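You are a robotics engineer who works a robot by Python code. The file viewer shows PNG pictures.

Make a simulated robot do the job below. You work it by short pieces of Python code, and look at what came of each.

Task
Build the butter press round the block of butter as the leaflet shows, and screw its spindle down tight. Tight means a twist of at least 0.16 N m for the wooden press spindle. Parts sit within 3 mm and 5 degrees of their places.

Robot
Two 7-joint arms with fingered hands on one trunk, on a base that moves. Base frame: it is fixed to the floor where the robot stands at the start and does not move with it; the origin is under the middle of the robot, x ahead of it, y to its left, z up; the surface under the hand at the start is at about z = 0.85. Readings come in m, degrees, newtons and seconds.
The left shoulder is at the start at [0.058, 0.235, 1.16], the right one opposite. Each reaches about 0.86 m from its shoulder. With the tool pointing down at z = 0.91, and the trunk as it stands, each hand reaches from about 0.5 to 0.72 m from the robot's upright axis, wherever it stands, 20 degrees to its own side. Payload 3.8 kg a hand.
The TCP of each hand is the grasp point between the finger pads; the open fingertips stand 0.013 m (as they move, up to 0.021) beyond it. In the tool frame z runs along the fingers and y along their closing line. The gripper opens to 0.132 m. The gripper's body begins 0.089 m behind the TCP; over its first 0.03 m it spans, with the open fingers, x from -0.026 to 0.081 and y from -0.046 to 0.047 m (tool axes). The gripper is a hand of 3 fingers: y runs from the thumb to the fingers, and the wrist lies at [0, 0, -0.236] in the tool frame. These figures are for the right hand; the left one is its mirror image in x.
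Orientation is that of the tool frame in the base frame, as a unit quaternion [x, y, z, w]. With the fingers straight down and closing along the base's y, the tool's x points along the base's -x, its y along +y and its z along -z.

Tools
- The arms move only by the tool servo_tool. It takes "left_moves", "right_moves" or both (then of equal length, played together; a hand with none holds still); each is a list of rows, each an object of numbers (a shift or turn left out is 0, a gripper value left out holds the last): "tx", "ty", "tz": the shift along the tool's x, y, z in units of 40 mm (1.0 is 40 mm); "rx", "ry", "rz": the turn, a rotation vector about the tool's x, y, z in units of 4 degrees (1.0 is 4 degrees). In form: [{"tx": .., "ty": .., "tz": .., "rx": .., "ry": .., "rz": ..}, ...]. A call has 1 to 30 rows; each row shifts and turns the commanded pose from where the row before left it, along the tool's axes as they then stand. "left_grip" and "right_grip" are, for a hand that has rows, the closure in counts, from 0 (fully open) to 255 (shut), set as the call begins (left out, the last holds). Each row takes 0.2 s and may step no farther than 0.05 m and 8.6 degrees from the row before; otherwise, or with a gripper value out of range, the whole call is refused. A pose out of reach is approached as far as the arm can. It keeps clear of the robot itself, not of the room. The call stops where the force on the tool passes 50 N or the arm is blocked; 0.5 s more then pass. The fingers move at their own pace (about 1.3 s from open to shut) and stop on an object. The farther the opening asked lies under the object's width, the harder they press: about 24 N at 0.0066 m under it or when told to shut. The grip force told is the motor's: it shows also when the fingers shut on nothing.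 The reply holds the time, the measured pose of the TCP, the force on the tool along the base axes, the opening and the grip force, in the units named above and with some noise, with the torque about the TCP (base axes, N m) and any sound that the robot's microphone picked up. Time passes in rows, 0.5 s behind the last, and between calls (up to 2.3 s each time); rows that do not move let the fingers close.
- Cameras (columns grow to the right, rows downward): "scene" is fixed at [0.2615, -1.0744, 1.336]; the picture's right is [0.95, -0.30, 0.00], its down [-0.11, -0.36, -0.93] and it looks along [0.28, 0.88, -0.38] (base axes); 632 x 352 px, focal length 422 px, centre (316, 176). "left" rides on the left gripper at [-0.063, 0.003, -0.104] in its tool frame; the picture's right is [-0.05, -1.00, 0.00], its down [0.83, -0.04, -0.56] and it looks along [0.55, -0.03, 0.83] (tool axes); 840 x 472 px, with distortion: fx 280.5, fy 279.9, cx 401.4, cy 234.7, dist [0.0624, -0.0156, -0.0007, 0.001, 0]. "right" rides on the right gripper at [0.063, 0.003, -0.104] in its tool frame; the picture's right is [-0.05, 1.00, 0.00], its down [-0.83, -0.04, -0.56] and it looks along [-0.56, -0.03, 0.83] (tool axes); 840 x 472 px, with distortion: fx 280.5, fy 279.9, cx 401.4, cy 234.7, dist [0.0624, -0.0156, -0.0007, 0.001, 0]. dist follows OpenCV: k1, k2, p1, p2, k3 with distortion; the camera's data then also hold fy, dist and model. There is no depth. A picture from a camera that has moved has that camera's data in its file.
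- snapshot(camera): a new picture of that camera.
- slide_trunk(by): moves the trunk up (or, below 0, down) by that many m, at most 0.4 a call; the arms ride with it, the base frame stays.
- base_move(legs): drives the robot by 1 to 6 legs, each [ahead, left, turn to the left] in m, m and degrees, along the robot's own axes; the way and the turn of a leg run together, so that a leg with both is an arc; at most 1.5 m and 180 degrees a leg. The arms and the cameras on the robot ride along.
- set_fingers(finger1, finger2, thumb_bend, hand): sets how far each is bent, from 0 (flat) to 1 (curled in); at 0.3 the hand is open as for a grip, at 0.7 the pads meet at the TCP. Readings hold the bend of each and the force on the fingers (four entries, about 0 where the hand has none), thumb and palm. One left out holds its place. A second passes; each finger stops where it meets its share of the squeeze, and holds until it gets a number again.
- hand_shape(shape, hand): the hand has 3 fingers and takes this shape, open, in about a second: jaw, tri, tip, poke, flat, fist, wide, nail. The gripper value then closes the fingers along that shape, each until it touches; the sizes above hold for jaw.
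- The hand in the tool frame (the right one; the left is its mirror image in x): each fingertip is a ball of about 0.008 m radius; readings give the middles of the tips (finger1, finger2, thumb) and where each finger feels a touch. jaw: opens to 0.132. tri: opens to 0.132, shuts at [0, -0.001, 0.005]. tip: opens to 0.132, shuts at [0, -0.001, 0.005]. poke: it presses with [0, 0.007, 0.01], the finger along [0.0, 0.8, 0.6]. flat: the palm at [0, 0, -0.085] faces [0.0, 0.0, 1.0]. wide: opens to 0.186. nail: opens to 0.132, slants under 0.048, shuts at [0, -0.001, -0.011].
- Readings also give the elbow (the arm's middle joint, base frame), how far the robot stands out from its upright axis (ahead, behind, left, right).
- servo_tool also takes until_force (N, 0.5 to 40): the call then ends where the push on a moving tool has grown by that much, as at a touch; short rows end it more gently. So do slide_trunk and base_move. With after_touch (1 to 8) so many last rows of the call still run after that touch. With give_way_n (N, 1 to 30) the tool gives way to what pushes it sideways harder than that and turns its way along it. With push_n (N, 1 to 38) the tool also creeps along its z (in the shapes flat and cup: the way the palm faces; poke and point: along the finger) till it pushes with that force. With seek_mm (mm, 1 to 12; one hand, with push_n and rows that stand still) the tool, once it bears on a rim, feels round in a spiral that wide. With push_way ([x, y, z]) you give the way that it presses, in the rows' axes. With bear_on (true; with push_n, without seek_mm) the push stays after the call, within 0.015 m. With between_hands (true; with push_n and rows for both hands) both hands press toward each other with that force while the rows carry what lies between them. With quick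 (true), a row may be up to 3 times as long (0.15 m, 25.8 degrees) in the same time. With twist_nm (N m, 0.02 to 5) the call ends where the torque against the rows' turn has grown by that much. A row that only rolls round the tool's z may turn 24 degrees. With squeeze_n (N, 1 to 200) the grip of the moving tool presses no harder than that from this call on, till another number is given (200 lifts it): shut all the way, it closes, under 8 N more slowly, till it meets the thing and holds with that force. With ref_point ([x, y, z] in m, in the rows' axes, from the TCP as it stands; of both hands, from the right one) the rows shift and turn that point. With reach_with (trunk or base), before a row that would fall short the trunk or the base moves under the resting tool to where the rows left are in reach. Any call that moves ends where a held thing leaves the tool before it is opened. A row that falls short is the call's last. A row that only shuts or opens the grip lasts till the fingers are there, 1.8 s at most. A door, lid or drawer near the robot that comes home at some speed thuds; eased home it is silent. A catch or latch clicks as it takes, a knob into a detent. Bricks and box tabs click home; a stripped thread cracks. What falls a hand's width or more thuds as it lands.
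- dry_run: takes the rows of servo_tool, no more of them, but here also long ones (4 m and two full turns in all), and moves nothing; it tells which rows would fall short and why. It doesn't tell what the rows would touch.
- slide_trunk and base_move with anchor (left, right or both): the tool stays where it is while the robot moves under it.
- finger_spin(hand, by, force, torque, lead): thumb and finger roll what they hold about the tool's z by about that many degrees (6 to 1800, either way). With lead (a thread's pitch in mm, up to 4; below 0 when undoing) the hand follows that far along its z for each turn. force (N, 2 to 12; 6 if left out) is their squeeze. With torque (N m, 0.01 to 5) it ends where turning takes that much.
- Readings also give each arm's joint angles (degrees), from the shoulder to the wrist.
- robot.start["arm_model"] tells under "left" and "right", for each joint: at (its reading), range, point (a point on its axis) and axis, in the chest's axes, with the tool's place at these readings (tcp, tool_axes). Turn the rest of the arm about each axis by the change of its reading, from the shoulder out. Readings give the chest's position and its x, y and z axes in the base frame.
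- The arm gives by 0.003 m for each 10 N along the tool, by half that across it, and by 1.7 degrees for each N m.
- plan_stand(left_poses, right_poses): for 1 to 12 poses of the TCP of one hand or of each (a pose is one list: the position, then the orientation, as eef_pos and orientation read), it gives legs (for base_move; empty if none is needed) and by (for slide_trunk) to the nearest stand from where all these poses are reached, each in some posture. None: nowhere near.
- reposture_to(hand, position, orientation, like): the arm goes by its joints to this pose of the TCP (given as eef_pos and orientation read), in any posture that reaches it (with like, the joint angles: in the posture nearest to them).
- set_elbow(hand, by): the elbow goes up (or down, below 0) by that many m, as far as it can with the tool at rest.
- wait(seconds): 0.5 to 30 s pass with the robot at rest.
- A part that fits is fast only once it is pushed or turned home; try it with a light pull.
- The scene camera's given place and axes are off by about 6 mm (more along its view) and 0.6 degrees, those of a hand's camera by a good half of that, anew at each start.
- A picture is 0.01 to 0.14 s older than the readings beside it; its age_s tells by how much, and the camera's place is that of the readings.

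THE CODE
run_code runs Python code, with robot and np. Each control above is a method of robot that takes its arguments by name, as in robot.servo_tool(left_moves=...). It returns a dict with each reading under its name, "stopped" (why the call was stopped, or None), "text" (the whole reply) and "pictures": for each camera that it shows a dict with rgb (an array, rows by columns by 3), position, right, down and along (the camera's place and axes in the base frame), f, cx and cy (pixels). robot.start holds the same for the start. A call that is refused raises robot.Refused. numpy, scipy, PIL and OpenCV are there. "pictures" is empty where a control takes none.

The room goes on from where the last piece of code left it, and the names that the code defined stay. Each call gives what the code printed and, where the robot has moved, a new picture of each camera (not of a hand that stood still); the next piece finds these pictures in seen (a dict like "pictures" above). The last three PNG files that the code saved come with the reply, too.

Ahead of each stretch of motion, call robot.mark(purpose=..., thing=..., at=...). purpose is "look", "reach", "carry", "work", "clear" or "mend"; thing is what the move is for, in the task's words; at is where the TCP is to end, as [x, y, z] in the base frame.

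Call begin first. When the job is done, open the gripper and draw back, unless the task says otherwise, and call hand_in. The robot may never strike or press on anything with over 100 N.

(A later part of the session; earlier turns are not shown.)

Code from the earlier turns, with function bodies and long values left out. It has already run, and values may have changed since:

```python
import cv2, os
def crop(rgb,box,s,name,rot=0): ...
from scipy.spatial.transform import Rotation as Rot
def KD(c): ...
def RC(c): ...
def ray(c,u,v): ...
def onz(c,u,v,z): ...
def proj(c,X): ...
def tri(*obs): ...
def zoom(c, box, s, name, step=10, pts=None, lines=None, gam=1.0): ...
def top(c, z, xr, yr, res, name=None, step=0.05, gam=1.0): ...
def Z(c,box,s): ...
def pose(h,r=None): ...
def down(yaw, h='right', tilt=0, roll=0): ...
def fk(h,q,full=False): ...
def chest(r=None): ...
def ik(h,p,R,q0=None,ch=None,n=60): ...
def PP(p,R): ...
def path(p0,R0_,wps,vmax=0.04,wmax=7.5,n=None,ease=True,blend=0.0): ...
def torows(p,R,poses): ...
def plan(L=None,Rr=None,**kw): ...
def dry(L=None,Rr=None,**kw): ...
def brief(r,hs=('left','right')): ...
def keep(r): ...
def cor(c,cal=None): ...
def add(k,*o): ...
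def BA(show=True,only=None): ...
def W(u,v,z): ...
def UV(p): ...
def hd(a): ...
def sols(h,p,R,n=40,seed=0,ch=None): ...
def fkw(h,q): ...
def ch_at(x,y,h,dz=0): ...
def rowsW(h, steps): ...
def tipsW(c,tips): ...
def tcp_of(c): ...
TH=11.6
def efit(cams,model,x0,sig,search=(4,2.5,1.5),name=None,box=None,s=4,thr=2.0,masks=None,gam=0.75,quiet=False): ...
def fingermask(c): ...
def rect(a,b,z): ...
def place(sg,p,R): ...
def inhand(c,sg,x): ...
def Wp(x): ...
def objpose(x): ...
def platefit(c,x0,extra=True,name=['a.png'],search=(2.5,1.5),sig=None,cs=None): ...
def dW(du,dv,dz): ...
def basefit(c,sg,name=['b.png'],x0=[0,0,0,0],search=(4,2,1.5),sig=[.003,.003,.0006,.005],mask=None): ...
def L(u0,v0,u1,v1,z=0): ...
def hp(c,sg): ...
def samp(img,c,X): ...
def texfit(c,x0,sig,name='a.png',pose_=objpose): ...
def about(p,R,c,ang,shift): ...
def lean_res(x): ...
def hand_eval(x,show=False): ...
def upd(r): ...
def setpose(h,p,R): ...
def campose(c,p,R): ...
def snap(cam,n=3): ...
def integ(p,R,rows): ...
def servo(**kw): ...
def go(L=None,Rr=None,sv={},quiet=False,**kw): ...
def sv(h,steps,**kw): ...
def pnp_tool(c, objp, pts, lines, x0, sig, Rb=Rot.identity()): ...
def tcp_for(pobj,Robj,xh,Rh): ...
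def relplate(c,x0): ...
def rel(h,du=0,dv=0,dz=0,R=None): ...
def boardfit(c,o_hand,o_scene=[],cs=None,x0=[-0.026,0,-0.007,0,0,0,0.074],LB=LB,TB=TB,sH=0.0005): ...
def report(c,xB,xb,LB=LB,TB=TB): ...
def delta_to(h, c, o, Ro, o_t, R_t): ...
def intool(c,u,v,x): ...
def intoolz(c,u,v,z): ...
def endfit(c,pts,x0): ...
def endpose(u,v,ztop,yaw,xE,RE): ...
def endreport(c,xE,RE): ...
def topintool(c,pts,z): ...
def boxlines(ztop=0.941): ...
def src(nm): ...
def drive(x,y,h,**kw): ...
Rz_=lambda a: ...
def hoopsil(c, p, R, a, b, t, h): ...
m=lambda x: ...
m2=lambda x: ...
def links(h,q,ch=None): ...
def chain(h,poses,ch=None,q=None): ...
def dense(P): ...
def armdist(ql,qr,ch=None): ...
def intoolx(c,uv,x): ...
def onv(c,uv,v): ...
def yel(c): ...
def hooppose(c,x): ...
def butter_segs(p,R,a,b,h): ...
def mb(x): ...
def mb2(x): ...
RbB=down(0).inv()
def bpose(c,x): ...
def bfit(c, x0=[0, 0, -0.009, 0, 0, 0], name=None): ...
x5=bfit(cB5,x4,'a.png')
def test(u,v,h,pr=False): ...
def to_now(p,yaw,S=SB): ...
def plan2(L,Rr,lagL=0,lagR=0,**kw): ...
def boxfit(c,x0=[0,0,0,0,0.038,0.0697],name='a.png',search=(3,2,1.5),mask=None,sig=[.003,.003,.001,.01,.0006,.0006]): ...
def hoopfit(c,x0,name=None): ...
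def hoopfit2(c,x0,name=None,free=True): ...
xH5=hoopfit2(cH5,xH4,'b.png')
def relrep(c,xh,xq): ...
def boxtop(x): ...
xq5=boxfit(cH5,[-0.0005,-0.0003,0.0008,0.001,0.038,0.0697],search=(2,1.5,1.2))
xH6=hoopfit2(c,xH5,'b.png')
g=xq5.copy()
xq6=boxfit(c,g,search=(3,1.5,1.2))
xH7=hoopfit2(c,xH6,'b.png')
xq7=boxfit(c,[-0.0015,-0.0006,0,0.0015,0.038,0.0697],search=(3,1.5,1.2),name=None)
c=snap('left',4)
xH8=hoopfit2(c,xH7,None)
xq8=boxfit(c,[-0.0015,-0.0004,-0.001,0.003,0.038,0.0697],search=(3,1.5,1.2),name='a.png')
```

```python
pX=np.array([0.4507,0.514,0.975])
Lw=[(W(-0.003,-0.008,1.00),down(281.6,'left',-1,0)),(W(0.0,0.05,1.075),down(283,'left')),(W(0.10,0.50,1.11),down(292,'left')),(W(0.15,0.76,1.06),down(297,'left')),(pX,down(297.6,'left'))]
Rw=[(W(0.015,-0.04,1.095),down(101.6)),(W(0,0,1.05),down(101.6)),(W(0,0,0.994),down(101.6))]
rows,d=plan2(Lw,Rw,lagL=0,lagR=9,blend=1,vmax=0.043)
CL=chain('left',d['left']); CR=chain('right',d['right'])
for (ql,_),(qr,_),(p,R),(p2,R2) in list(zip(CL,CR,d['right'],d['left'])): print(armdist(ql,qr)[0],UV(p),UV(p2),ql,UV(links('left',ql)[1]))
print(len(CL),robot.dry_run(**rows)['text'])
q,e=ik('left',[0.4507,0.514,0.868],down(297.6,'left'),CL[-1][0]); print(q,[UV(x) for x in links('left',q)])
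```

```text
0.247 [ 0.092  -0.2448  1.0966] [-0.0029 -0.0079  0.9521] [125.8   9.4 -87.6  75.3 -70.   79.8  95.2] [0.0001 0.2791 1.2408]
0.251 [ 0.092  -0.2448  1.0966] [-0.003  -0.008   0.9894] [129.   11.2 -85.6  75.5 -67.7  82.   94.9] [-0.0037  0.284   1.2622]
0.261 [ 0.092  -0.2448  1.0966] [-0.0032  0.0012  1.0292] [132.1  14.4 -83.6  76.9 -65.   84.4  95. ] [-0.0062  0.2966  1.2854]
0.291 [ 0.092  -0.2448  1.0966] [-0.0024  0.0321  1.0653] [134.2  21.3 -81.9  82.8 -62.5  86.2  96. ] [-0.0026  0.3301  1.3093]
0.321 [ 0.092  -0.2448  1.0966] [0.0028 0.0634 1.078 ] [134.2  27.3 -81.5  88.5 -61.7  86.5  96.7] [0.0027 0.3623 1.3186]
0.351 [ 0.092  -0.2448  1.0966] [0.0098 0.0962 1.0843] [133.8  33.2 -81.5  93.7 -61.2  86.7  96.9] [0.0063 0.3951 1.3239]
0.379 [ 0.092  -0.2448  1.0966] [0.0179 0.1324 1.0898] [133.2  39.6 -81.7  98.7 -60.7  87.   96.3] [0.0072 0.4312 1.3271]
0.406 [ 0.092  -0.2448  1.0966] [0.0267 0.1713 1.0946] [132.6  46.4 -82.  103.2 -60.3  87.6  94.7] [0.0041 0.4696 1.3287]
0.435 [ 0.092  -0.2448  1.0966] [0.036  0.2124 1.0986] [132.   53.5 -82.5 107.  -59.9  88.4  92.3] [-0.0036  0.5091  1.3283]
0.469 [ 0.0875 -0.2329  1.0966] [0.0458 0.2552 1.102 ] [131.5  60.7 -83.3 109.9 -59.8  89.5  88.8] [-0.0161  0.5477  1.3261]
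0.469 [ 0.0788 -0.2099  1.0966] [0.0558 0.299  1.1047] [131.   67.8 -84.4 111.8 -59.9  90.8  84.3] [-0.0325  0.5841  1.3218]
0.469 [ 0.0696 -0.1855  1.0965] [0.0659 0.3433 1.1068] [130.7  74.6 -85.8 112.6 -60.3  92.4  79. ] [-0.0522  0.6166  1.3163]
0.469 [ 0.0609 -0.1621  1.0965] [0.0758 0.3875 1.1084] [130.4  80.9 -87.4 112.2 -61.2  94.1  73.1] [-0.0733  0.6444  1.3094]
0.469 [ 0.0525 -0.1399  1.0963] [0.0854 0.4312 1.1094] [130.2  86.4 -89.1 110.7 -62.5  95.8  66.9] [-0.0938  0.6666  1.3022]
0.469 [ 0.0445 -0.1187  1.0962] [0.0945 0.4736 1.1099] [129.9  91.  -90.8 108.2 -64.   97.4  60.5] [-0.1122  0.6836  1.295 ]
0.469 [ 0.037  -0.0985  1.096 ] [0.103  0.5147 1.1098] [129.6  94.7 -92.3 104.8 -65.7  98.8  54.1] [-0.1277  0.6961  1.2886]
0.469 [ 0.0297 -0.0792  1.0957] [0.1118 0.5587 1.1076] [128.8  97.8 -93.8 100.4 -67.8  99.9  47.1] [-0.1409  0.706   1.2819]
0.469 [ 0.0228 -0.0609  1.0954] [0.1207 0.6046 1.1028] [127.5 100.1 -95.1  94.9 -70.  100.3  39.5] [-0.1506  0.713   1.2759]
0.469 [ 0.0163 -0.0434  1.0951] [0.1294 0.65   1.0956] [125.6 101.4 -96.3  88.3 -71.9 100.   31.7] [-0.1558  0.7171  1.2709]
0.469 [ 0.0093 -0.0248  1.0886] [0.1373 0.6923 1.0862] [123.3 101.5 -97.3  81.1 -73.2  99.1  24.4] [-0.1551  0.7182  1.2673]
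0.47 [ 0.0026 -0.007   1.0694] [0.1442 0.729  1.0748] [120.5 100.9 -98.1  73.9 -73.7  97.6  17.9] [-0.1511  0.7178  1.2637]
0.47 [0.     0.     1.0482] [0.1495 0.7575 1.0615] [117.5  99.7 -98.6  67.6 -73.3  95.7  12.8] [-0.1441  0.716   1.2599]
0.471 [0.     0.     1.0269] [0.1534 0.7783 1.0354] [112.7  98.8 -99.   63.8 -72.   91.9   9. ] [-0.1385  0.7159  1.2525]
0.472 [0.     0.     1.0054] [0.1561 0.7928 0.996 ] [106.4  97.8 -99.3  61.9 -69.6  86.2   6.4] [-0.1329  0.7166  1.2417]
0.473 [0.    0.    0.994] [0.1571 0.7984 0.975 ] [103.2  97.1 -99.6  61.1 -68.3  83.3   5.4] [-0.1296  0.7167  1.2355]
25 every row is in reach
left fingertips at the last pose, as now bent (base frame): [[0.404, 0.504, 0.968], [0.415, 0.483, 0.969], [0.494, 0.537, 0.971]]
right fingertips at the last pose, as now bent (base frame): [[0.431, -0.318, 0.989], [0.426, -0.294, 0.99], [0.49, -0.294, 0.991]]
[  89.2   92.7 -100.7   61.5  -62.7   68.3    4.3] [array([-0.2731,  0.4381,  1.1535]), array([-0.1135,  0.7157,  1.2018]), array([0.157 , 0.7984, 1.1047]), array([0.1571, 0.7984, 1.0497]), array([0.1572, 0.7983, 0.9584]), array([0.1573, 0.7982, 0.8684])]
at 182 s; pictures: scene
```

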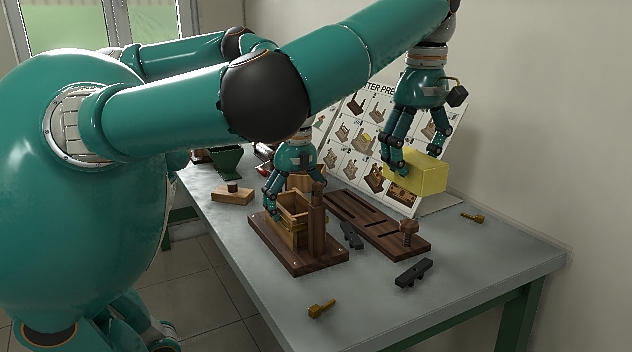

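```python
robot.mark(purpose='clear',thing='brass hoop',at=[float(x) for x in pX])
r=sv('left',[dW(0,0,0)]*2,grip=58)
if r['left_opening']>0.095:
    robot.mark(purpose='carry',thing='block of butter',at=[float(x) for x in W(0,0,0.952)])
    rows,d=plan2(Lw,Rw,lagL=0,lagR=9,blend=1,vmax=0.043)
    r=servo(**rows); brief(r); print(r['left_elbow'],UV(r['left_elbow']))
    cX1=snap('left',3); cB8=snap('right',3)
    zoom(cor(cB8),(250,0,600,400),2.5,'a.png',step=20,gam=0.7,lines=boxlines())
    zoom(cor(snap('scene',4)),(240,130,350,260),8,'c.png',step=10,gam=0.7)
```

```text
t 184.0 stopped: None | base [0.0642, -0.1645, 5.5] trunk [-0.442, 0.04]
  left [0.456, -0.3082, 0.9316] yaw/tilt/roll [-78.4  -2.2  -0.9] F [0.5, 0.4, -0.1] M [0.02, -0.01, 0.0] open 0.1016 grip 0.1 q [124.0, 8.2, -88.7, 74.5, -71.2, 78.8, 95.1]
  > left joints allow a turn about the tool's z of: [270.0, -80.0]
   UV [-0.0029 -0.0079  0.9319] tips [[-0.0119, 0.0577, 0.0064], [0.0126, 0.0585, 0.0056], [0.0001, -0.0608, 0.0035]] ff [0.0, 0.1, 0.1, 0.0, 0.1, 0.1]
t 189.5 stopped: None | base [0.0642, -0.1645, 5.5] trunk [-0.442, 0.04]
  left [0.4514, 0.5146, 0.9751] yaw/tilt/roll [-62.7   0.2   0.1] F [-0.7, -1.1, 0.4] M [-0.01, 0.0, 0.0] open 0.1022 grip 0.0 q [96.7, 97.3, -90.5, 61.2, -70.5, 84.9, 5.8]
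  right [0.4595, -0.3012, 0.9947] yaw/tilt/roll [101.8  -0.    0. ] F [0.1, 1.0, -2.0] M [0.01, 0.0, -0.03] open 0.0459 grip 17.9 q [100.9, 71.3, -65.7, 125.6, -77.0, 92.0, 71.5]
  > left joints allow a turn about the tool's z of: [180.0, -160.0]
  > right joints allow a turn about the tool's z of: [100.0, -240.0]
[0.1842, 0.3775, 1.2284] [-0.1314  0.7183  1.2284]
  snap left UV [0.1575 0.7984 0.975 ] xyz [0.4511 0.5141 0.975 ] ytr [-62.67   0.21   0.1 ] cam-read [-0.4 -1.8 -0.3] cmd-read [-0.5 -0.4 -0.1]
  snap right UV [ 0.0014 -0.0016  0.9944] xyz [ 0.4591 -0.301   0.9944] ytr [101.7    0.02  -0.03] cam-read [ 0.9 -0.9 -0.4] cmd-read [-1.5  1.  -0.5]
at 189 s; pictures: scene, right, left, a.png, c.png
```

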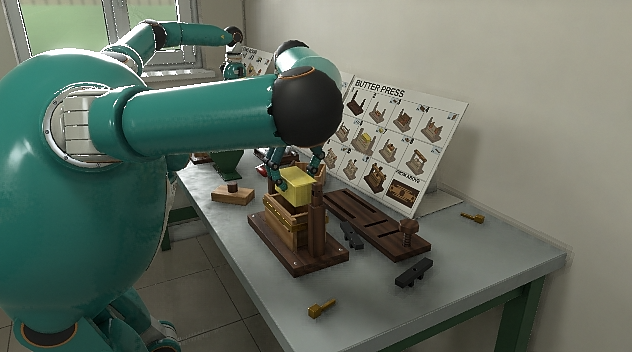

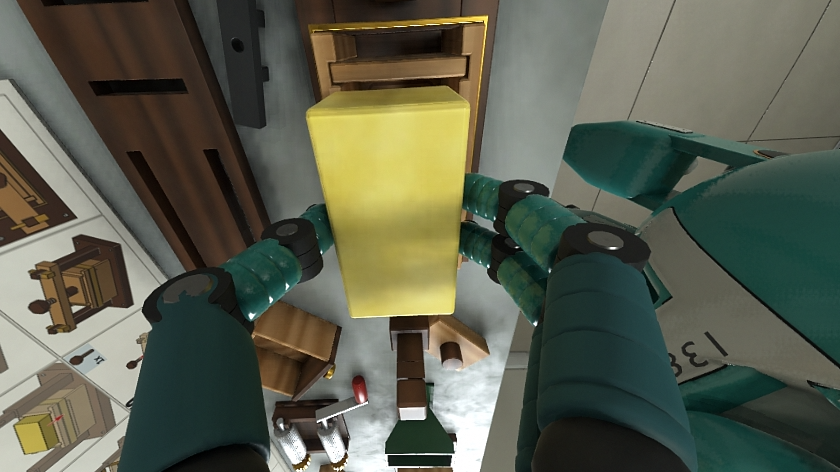

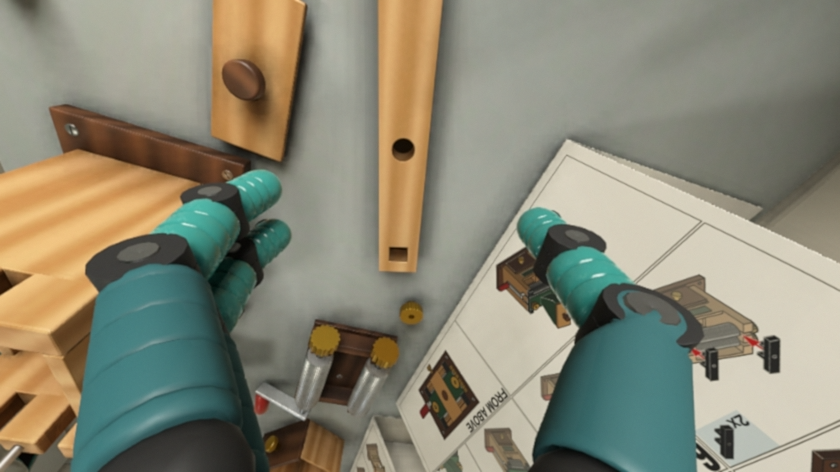

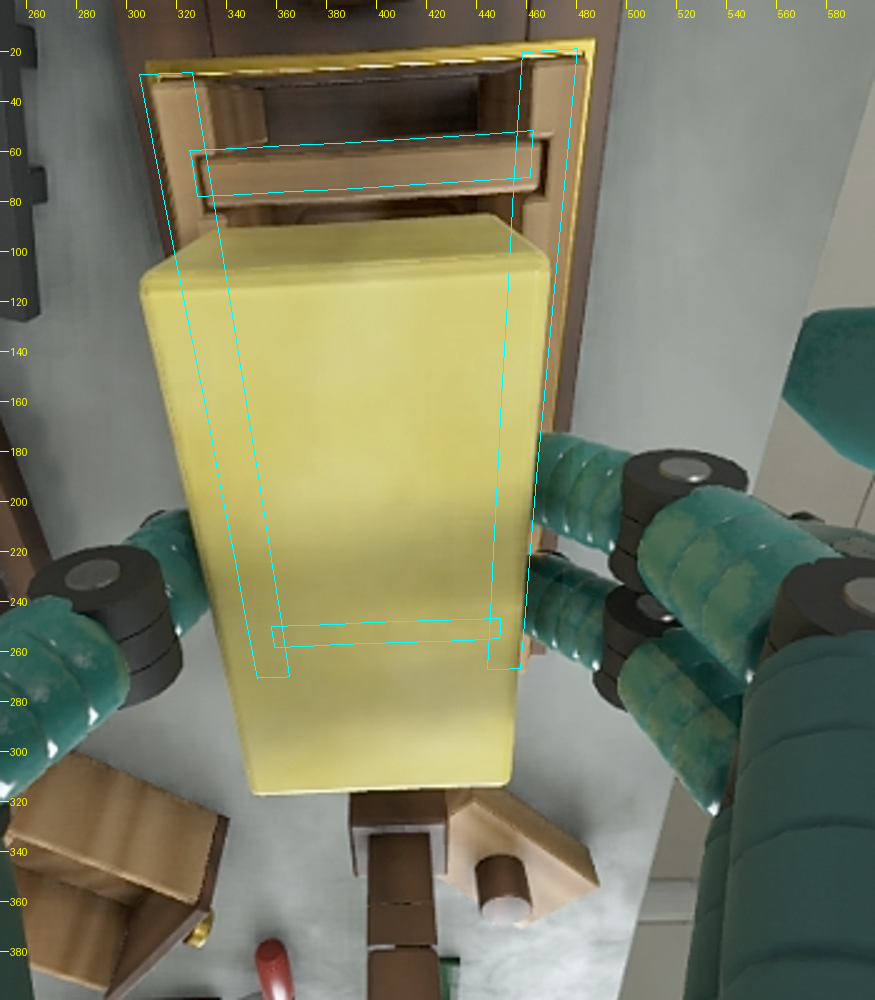

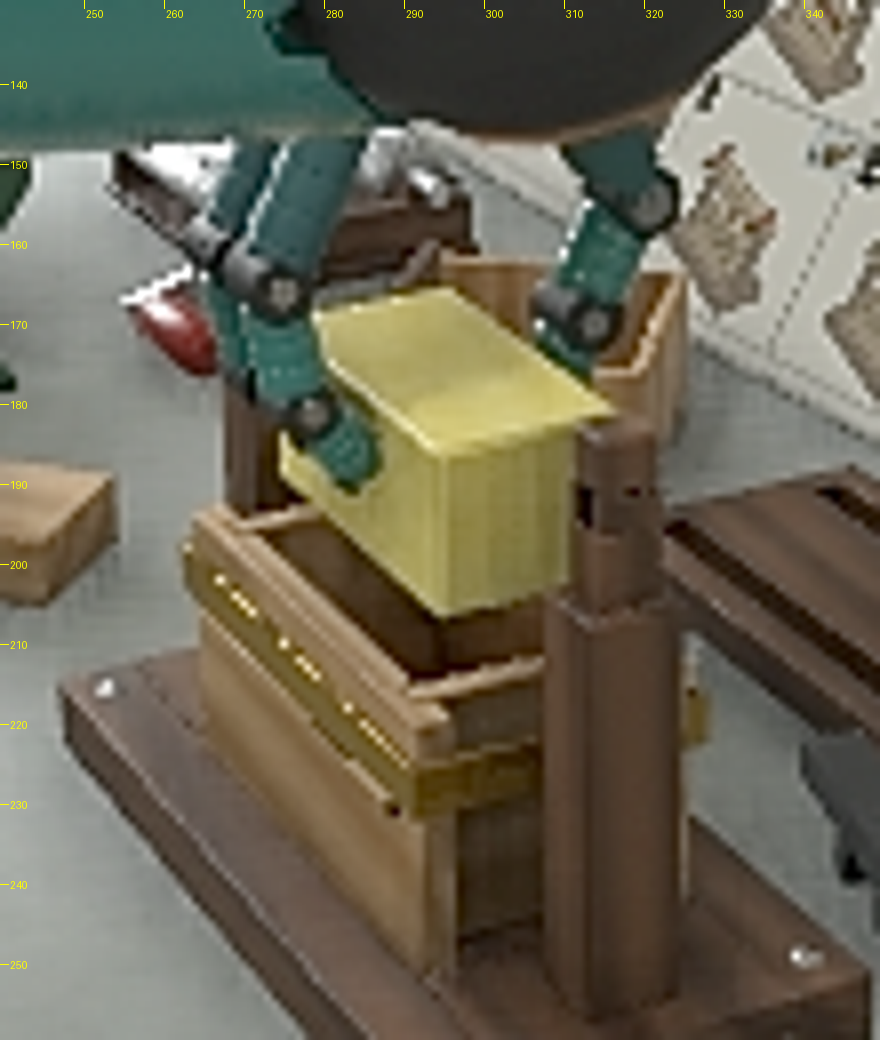

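```python
c=cB8
x8=bfit(c,x5)
def polymask(c,P,grow=3):
    m=np.zeros(c['rgb'].shape[:2],np.uint8); q=proj(cor(c),np.array(P)).astype(np.int32); cv2.fillConvexPoly(m,cv2.convexHull(q),1); return cv2.dilate(m,np.ones((2*grow+1,)*2,np.uint8))>0
def corners(a,b,z0,z1): return np.array([[i*a,j*b,z] for i in(-1,1) for j in(-1,1) for z in(z0,z1)])
o,Ro=bpose(c,x8); mk=polymask(c,o+Ro.apply(corners(0.047,0.025,0,-0.05)))|fingermask(c)
xq=boxfit(c,[-0.0018,0.0018,0,0,0.0383,0.07],mask=mk,search=(2.5,1.5,1.2),sig=[.003,.003,.0007,.004,.0002,.0002])
print('butter-box',(UV(o)-[xq[0],xq[1],0.941])*1000,(Rz_(-TH-90)*Ro).as_euler('ZYX',degrees=True))
```

```text
fit [ 0.0002  0.     -0.0089  0.0071 -0.0242 -0.0018] n 130 med|e| 0.15 sd [0.     0.0001 0.0001 0.0047 0.0009 0.0012]
fit [-0.002   0.0016 -0.0002 -0.0027  0.0386  0.0705] n 85 med|e| 0.25 sd [0.0001 0.     0.0005 0.0015 0.0001 0.0001]
a.png (294, 6, 501, 287) 3.5587188612099645
butter-box [ 3.3867 -3.2935 62.29  ] [ 0.2059 -1.4068 -0.4411]
at 189 s; pictures: a.png
```

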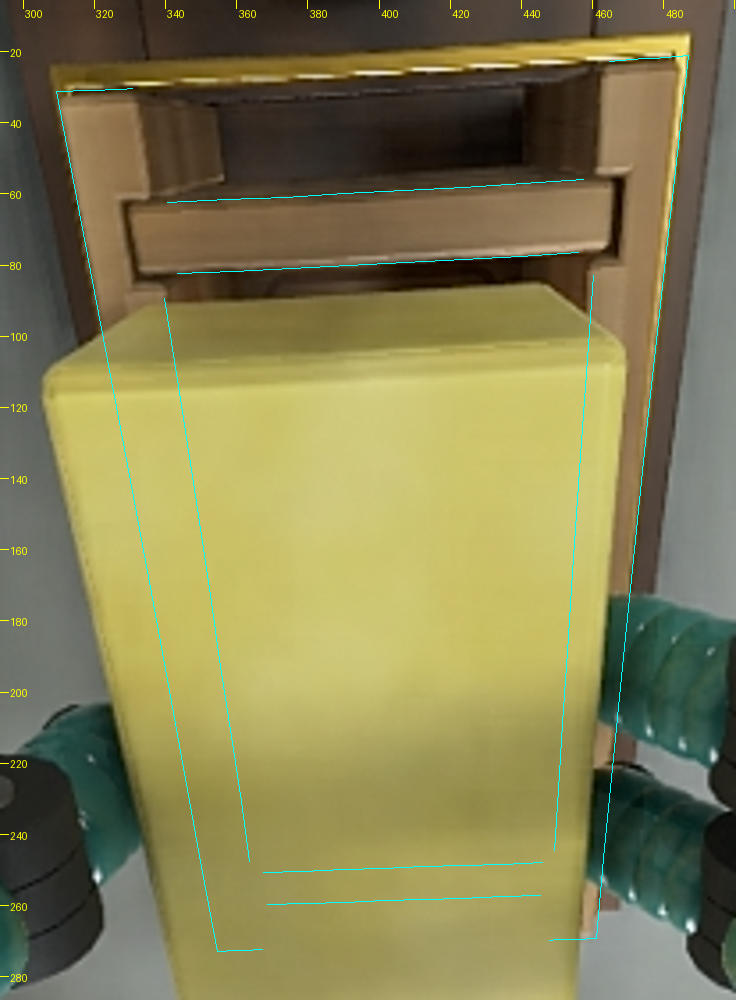

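```python
pt,Rt=delta_to('right',c,o,Ro,W(-0.0017,0.0016,0.998),Rz_(TH+90)*Rot.from_euler('x',-0.3,degrees=True))
r=go(Rr=[(pt,Rt)],n=2)
if not r['stopped']:
    z=pose('right')[0][2]; n=7
    r=sv('right',[dW(0,0,(0.9578-z)/n)]*n,until_force=2.5)
c=snap('right',3); cB9=c
zoom(cor(c),(250,0,600,400),2.5,'a.png',step=20,gam=0.7)
zoom(cor(snap('scene',4)),(240,130,350,260),8,'c.png',step=10,gam=0.7)
```

```text
t 190.4 stopped: None | base [0.0642, -0.1645, 5.5] trunk [-0.442, 0.04]
  right [0.4549, -0.2968, 0.9902] yaw/tilt/roll [101.1  -1.4   0.2] F [-0.9, 0.5, -2.0] M [0.02, -0.02, -0.01] open 0.0459 grip 17.8 q [101.3, 69.8, -66.5, 126.3, -77.7, 92.8, 74.3]
  > right joints allow a turn about the tool's z of: [100.0, -240.0]
t 191.9 stopped: stopped in row 5 (right hand): the force on the tool changed by as much as was asked; the commanded pose now lies on the row's line, as far along as the tool got | base [0.0642, -0.1644, 5.5] trunk [-0.442, 0.04]
  right [0.4558, -0.2977, 0.9739] yaw/tilt/roll [101.1  -1.4   0.2] F [-0.4, -0.5, -2.2] M [-0.01, -0.03, 0.01] open 0.0459 grip 17.9 q [99.6, 69.2, -67.3, 126.6, -80.0, 91.6, 74.4]
  > right joints allow a turn about the tool's z of: [100.0, -240.0]
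  > stopped in row 5 (right hand): the force on the tool changed by as much as was asked; the commanded pose now lies on the row's line, as far along as the tool got
   UV [-0.0012  0.0023  0.9739] tips [[0.012, 0.0309, 0.0065], [-0.0114, 0.0308, 0.0053], [0.0005, -0.032, 0.0043]] ff [8.3, 8.6, 0.0, 0.0, 16.8, 0.0]
  snap right UV [-0.001   0.0024  0.9742] xyz [ 0.4559 -0.2976  0.9742] ytr [101.12  -1.37   0.23] cam-read [0.4 0.4 0.8] cmd-read
at 192 s; pictures: scene, right, a.png, c.png
```

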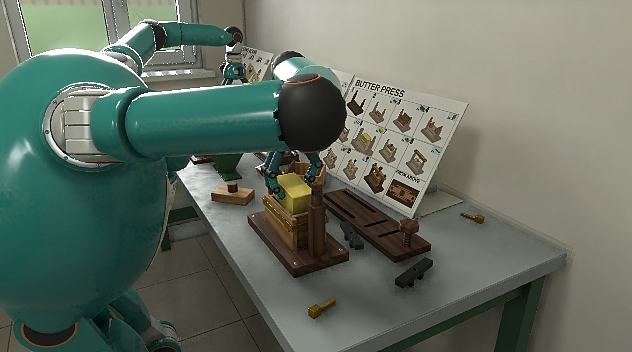

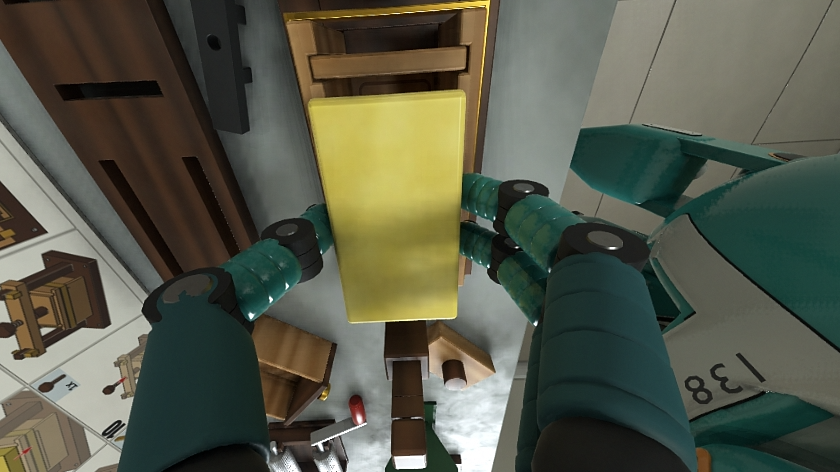

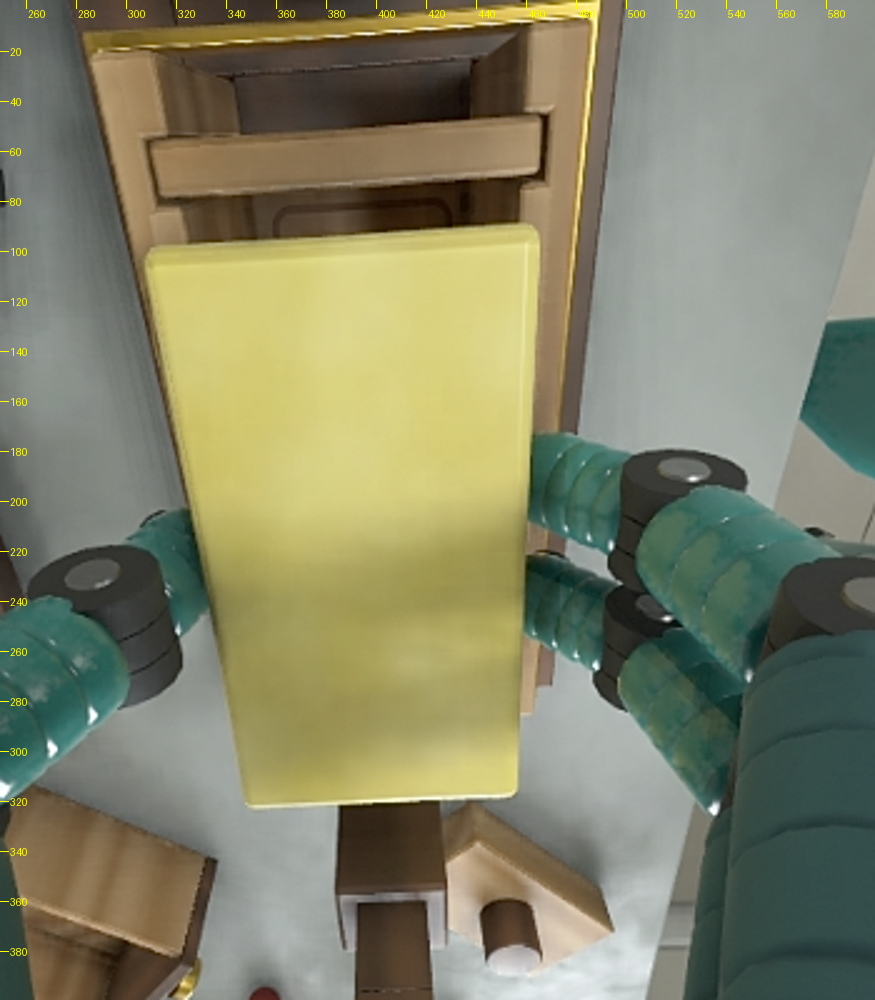

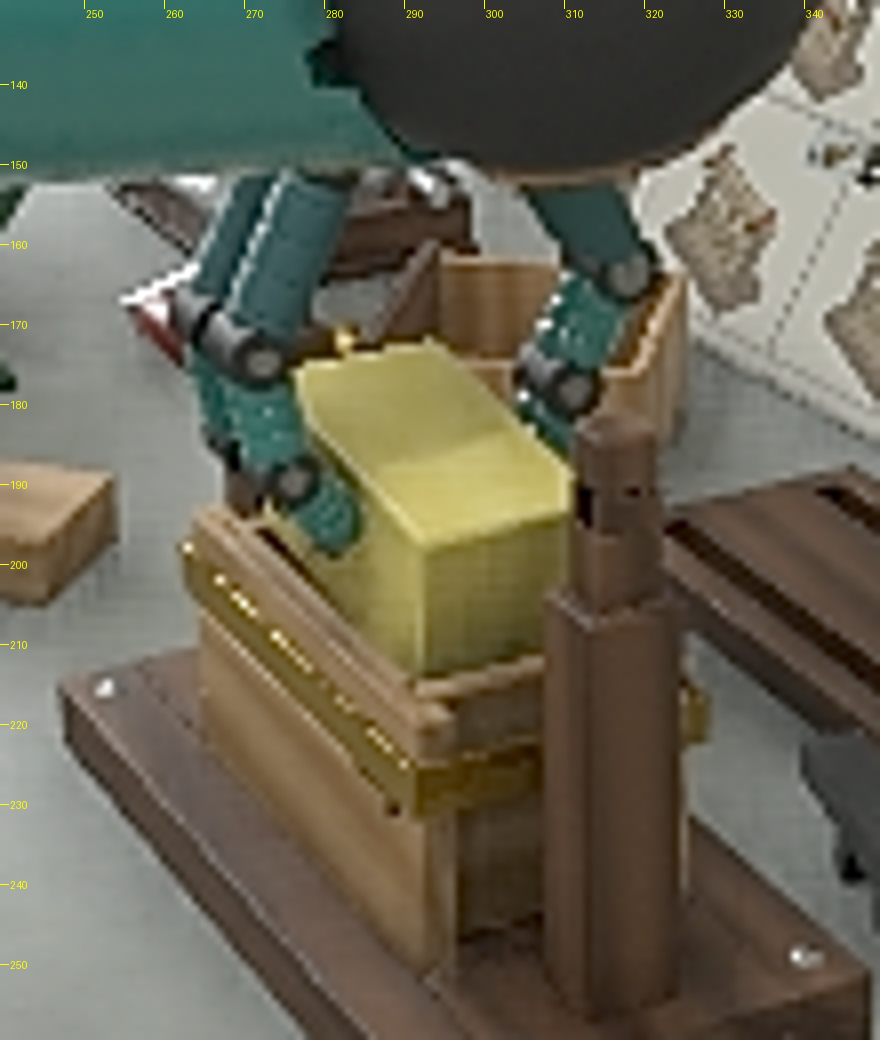

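```python
def bfit2(c,x0,name=None,search=(3,2,1.5)):
    return efit([c],lambda x:place(rect(x[6],x[7],0),*bpose(c,x)),list(x0[:6])+[0.047,0.0251],[.003,.003,.003,.02,.05,.02,.0008,.0002],search=search,masks=[fingermask(c)],name=[name])
c=cB9; Zc=Z(cor(c),(250,0),2.5)
xp,Rp=pnp_tool(c,None,[((-0.047,0.025,0),Zc(145,247)),((-0.047,-0.025,0),Zc(539,223)),((0.047,-0.025,0),Zc(517,797)),((0.047,0.025,0),Zc(246,809))],[],np.array([0,0,-0.009,0,0.2,0]),[.01,.01,.01,.1,.3,.1],Rb=RbB)
x9=bfit2(c,xp,'a.png')
o,Ro=bpose(c,x9); mk=polymask(c,o+Ro.apply(corners(0.047,0.025,0,-0.045)))|fingermask(c)
xq=boxfit(c,[-0.0018,0.0018,0,0,0.0383,0.07],mask=mk,search=(3.5,1.5,1.2),sig=[.003,.003,.0007,.004,.0002,.0002],name='b.png')
print('butter-box',(UV(o)-[xq[0],xq[1],0.941])*1000,(Rz_(-TH-90)*Ro).as_euler('ZYX',degrees=True))
for h in(0.045,0.05): print(h,[(UV(o+Ro.apply([s*0.047,0,-h]))-[xq[0],xq[1],0.941])*1000 for s in(-1,1)])
```

```text
in tool [ 0.0024  0.0002 -0.0081] [-177.4213    0.2183  -12.6765] res [ 0.1 -0.2  0.1  0.1 -0.4 -0.9  0.2  1.1]
fit [ 0.0027 -0.0001 -0.009  -3.1514  0.0151 -0.1962  0.0469  0.0251] n 103 med|e| 0.16 sd [0.0003 0.0001 0.0005 0.0061 0.0018 0.0071 0.0003 0.0001]
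a.png (290, 72, 481, 336) 3.787878787878788
fit [-0.0015  0.001  -0.0003 -0.0002  0.0384  0.0699] n 78 med|e| 0.16 sd [0.0001 0.     0.0004 0.0011 0.0001 0.0001]
b.png (269, 0, 503, 305) 3.278688524590164
butter-box [ 0.6705 -1.0608 42.2723] [  -0.0145   -5.7607 -178.8749]
0.045 [array([  1.5412, -52.3397,  82.3188]), array([ 1.5648, 41.1856, 91.754 ])]
0.05 [array([  1.6393, -52.8415,  87.2926]), array([ 1.6629, 40.6838, 96.7278])]
at 192 s; pictures: a.png, b.png
```

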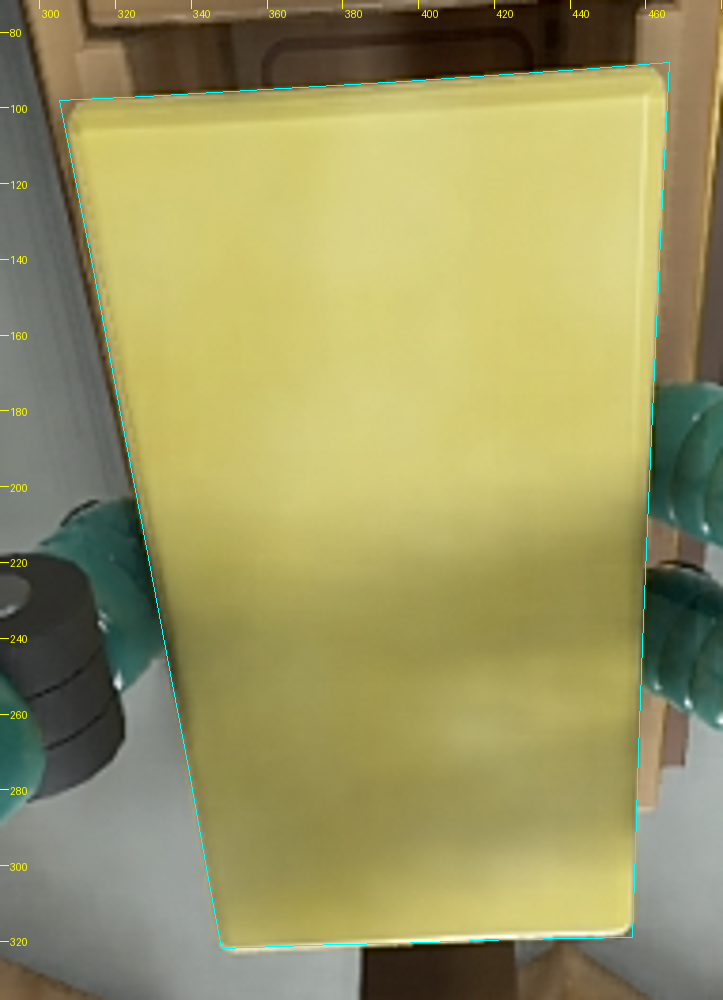

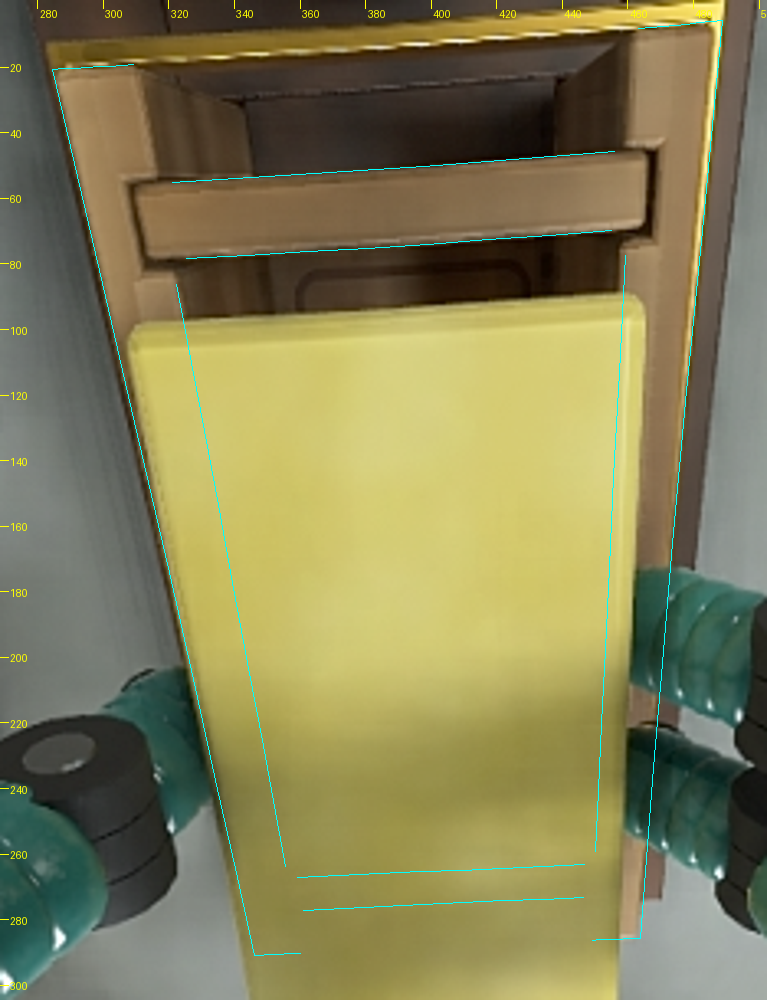

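```python
robot.mark(purpose='mend',thing='block of butter',at=[float(x) for x in W(0,0,0.959)])
Ro2=Rz_(TH+90)*Rot.from_euler('ZYX',[0,-5.76,0],degrees=True)
pt,Rt=delta_to('right',c,o,Ro2,W(xq[0],xq[1]-0.0015,0.941+0.050),Rz_(TH+90))
print(UV(pt))
r=go(Rr=[(pt,Rt)],n=3)
c=snap('right',3); cB10=c
xf=np.r_[x9[:3],(Rot.from_rotvec(x9[3:6])*RbB*Rot.from_euler('x',180,degrees=True)*RbB.inv()).as_rotvec()]; print(xf)
x10=bfit2(c,xf,'a.png')
o,Ro=bpose(c,x10); mk=polymask(c,o+Ro.apply(corners(0.047,0.025,0,-0.047)))|fingermask(c)
xq=boxfit(c,xq,mask=mk,search=(3.5,1.5,1.2),sig=[.003,.003,.0007,.004,.0002,.0002],name='b.png')
print('butter-box',(UV(o)-[xq[0],xq[1],0.941])*1000,(Rz_(-TH-90)*Ro).as_euler('ZYX',degrees=True))
zoom(cor(snap('scene',4)),(240,130,350,260),8,'c.png',step=10,gam=0.7)
```

```text
[-0.0017  0.001   0.9817]
t 193.0 stopped: None | base [0.0642, -0.1645, 5.5] trunk [-0.442, 0.04]
  right [0.4549, -0.2987, 0.9802] yaw/tilt/roll [101.   -7.3  -0.1] F [1.1, -0.4, -2.7] M [0.0, -0.02, 0.02] open 0.0459 grip 17.9 q [102.7, 65.5, -69.1, 125.9, -80.6, 97.0, 77.7]
  > right joints allow a turn about the tool's z of: [90.0, -250.0]
  snap right UV [-0.0019  0.0014  0.9811] xyz [ 0.4552 -0.2987  0.9811] ytr [100.97  -7.32  -0.04] cam-read [0.7 0.3 2.2] cmd-read [ 0.5 -0.2  1. ]
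[ 0.0027 -0.0001 -0.009  -0.016  -0.1244 -0.0096]
fit [ 0.0028 -0.0002 -0.009  -0.0206 -0.1282 -0.0089  0.0468  0.0251] n 103 med|e| 0.13 sd [0.0003 0.0001 0.0005 0.0052 0.0043 0.0012 0.0003 0.0001]
a.png (290, 72, 481, 336) 3.787878787878788
fit [-0.0023  0.0009 -0.0002 -0.0041  0.0385  0.0699] n 71 med|e| 0.15 sd [0.0001 0.     0.0003 0.0011 0.0001 0.0001]
b.png (284, 12, 494, 311) 3.3444816053511706
butter-box [ 0.5585 -1.1468 49.3266] [-0.187  -0.0316  1.1701]
at 193 s; pictures: scene, right, a.png, b.png, c.png
```

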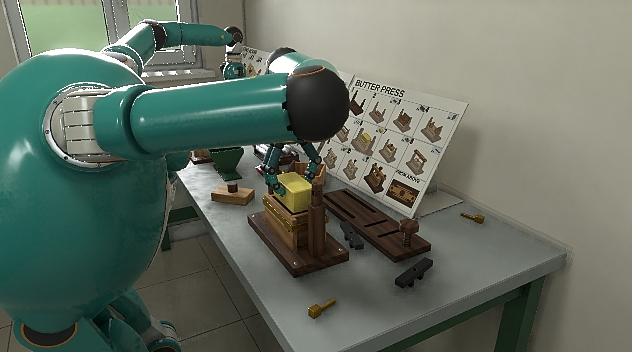

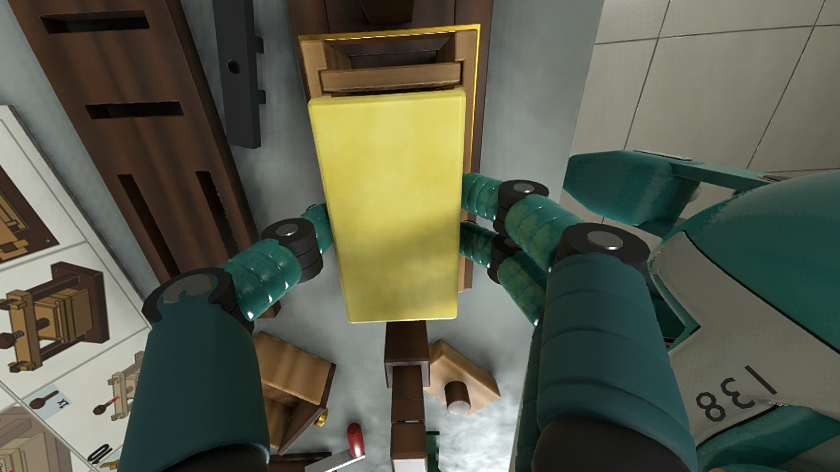

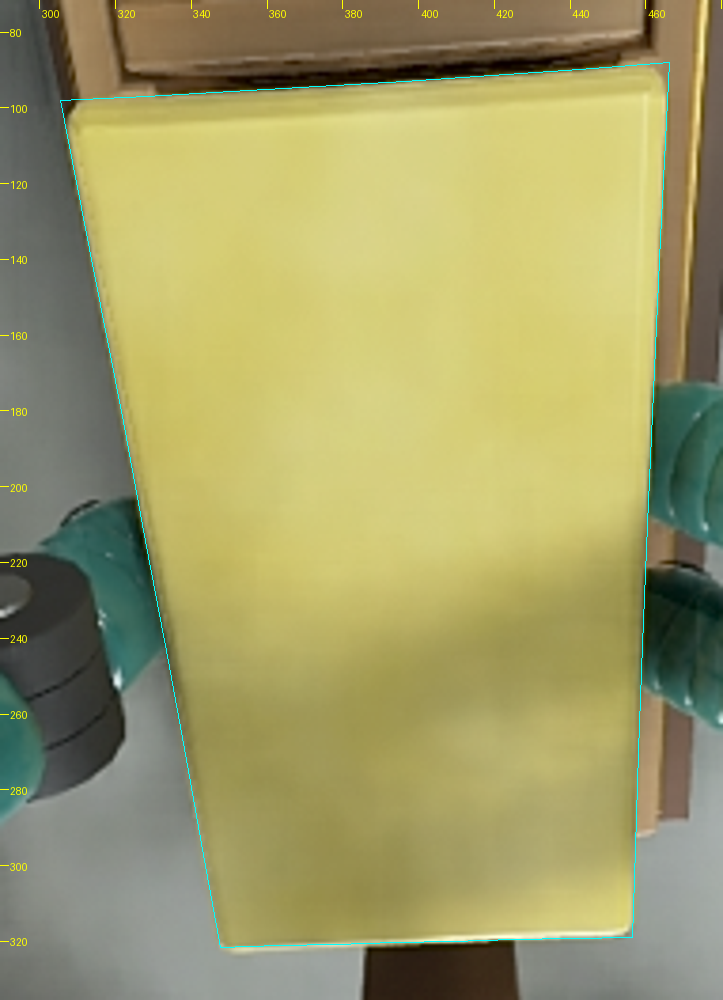

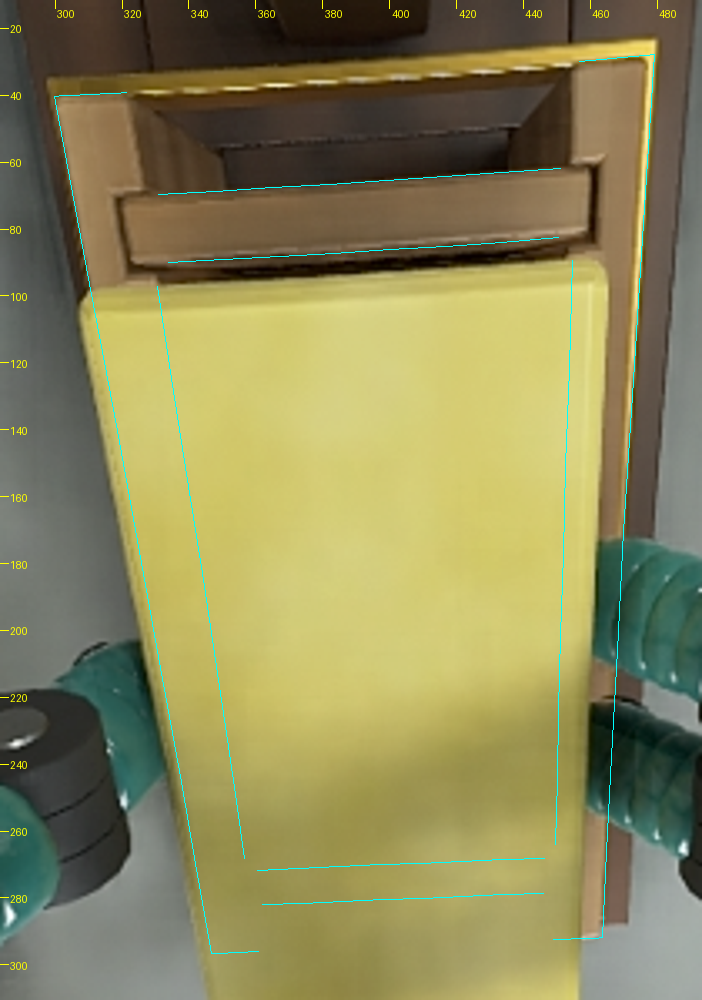

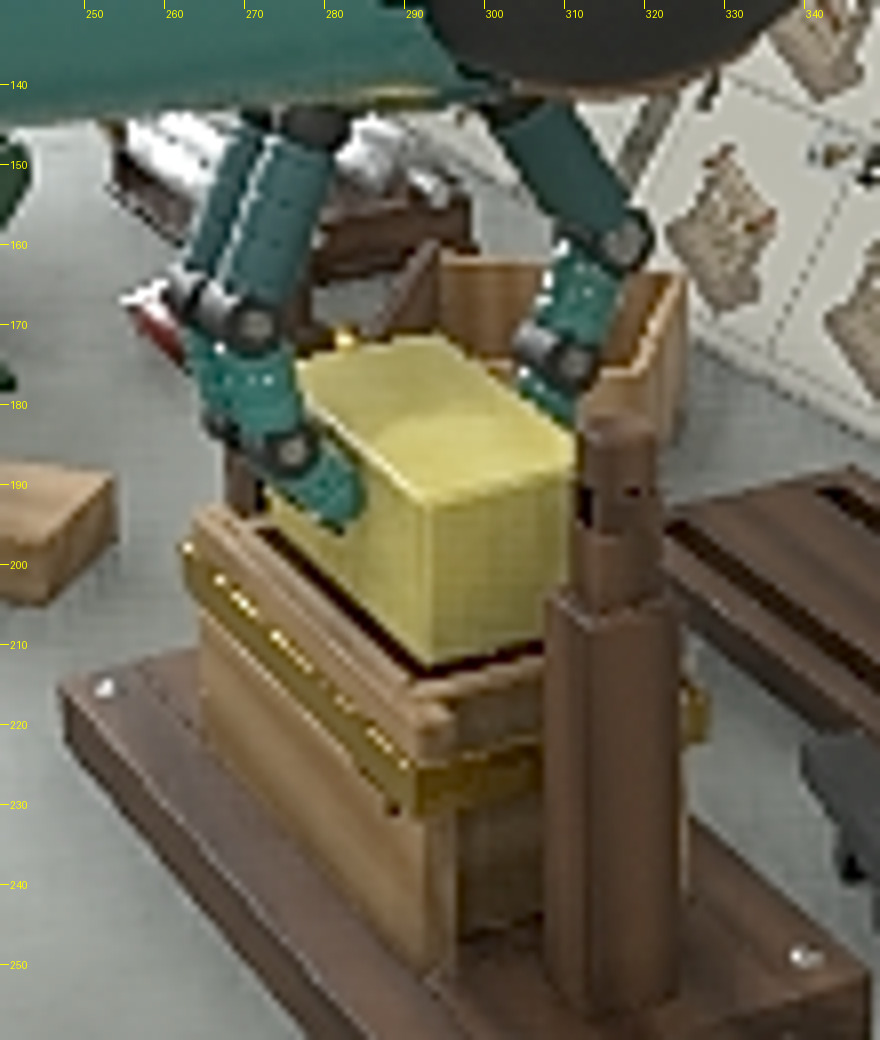

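```python
robot.mark(purpose='carry',thing='block of butter',at=[float(x) for x in W(0,0,0.959)])
z=pose('right')[0][2]; n=8
r=sv('right',[dW(0,0,(0.9592-z)/n)]*n,until_force=2.5)
c=snap('right',3); cB11=c
x11=bfit2(c,x10,'a.png')
o,Ro=bpose(c,x11); print(UV(o),(Rz_(-TH-90)*Ro).as_euler('ZYX',degrees=True))
zoom(cor(snap('scene',4)),(240,130,350,260),8,'c.png',step=10,gam=0.7)
```

```text
t 195.1 stopped: None | base [0.0642, -0.1645, 5.5] trunk [-0.442, 0.04]
  right [0.4548, -0.2998, 0.961] yaw/tilt/roll [101.2  -7.3   0.2] F [-0.3, -1.1, -1.8] M [0.01, 0.03, 0.01] open 0.045 grip 17.8 q [100.6, 65.1, -70.2, 126.7, -83.4, 95.5, 78.2]
  > right joints allow a turn about the tool's z of: [90.0, -250.0]
   UV [-0.0021  0.0009  0.9597] tips [[0.012, 0.0309, 0.0065], [-0.0116, 0.0308, 0.0065], [0.0005, -0.032, 0.0043]] ff [8.6, 7.9, 0.1, 0.0, 16.5, 0.0]
  snap right UV [-0.0023  0.0008  0.9607] xyz [ 0.455  -0.2994  0.9607] ytr [101.12  -7.36   0.16] cam-read [0.2 0.8 1.1] cmd-read [ 0.4  0.6 -1.3]
fit [ 0.0029 -0.0001 -0.0088 -0.0121 -0.1087 -0.0088  0.0469  0.0251] n 103 med|e| 0.2 sd [0.0003 0.0001 0.0005 0.0057 0.0045 0.0012 0.0003 0.0001]
a.png (289, 72, 481, 335) 3.802281368821293
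[-0.0022 -0.001   0.9698] [-0.0299  1.1294  0.8847]
at 195 s; pictures: scene, right, a.png, c.png
```

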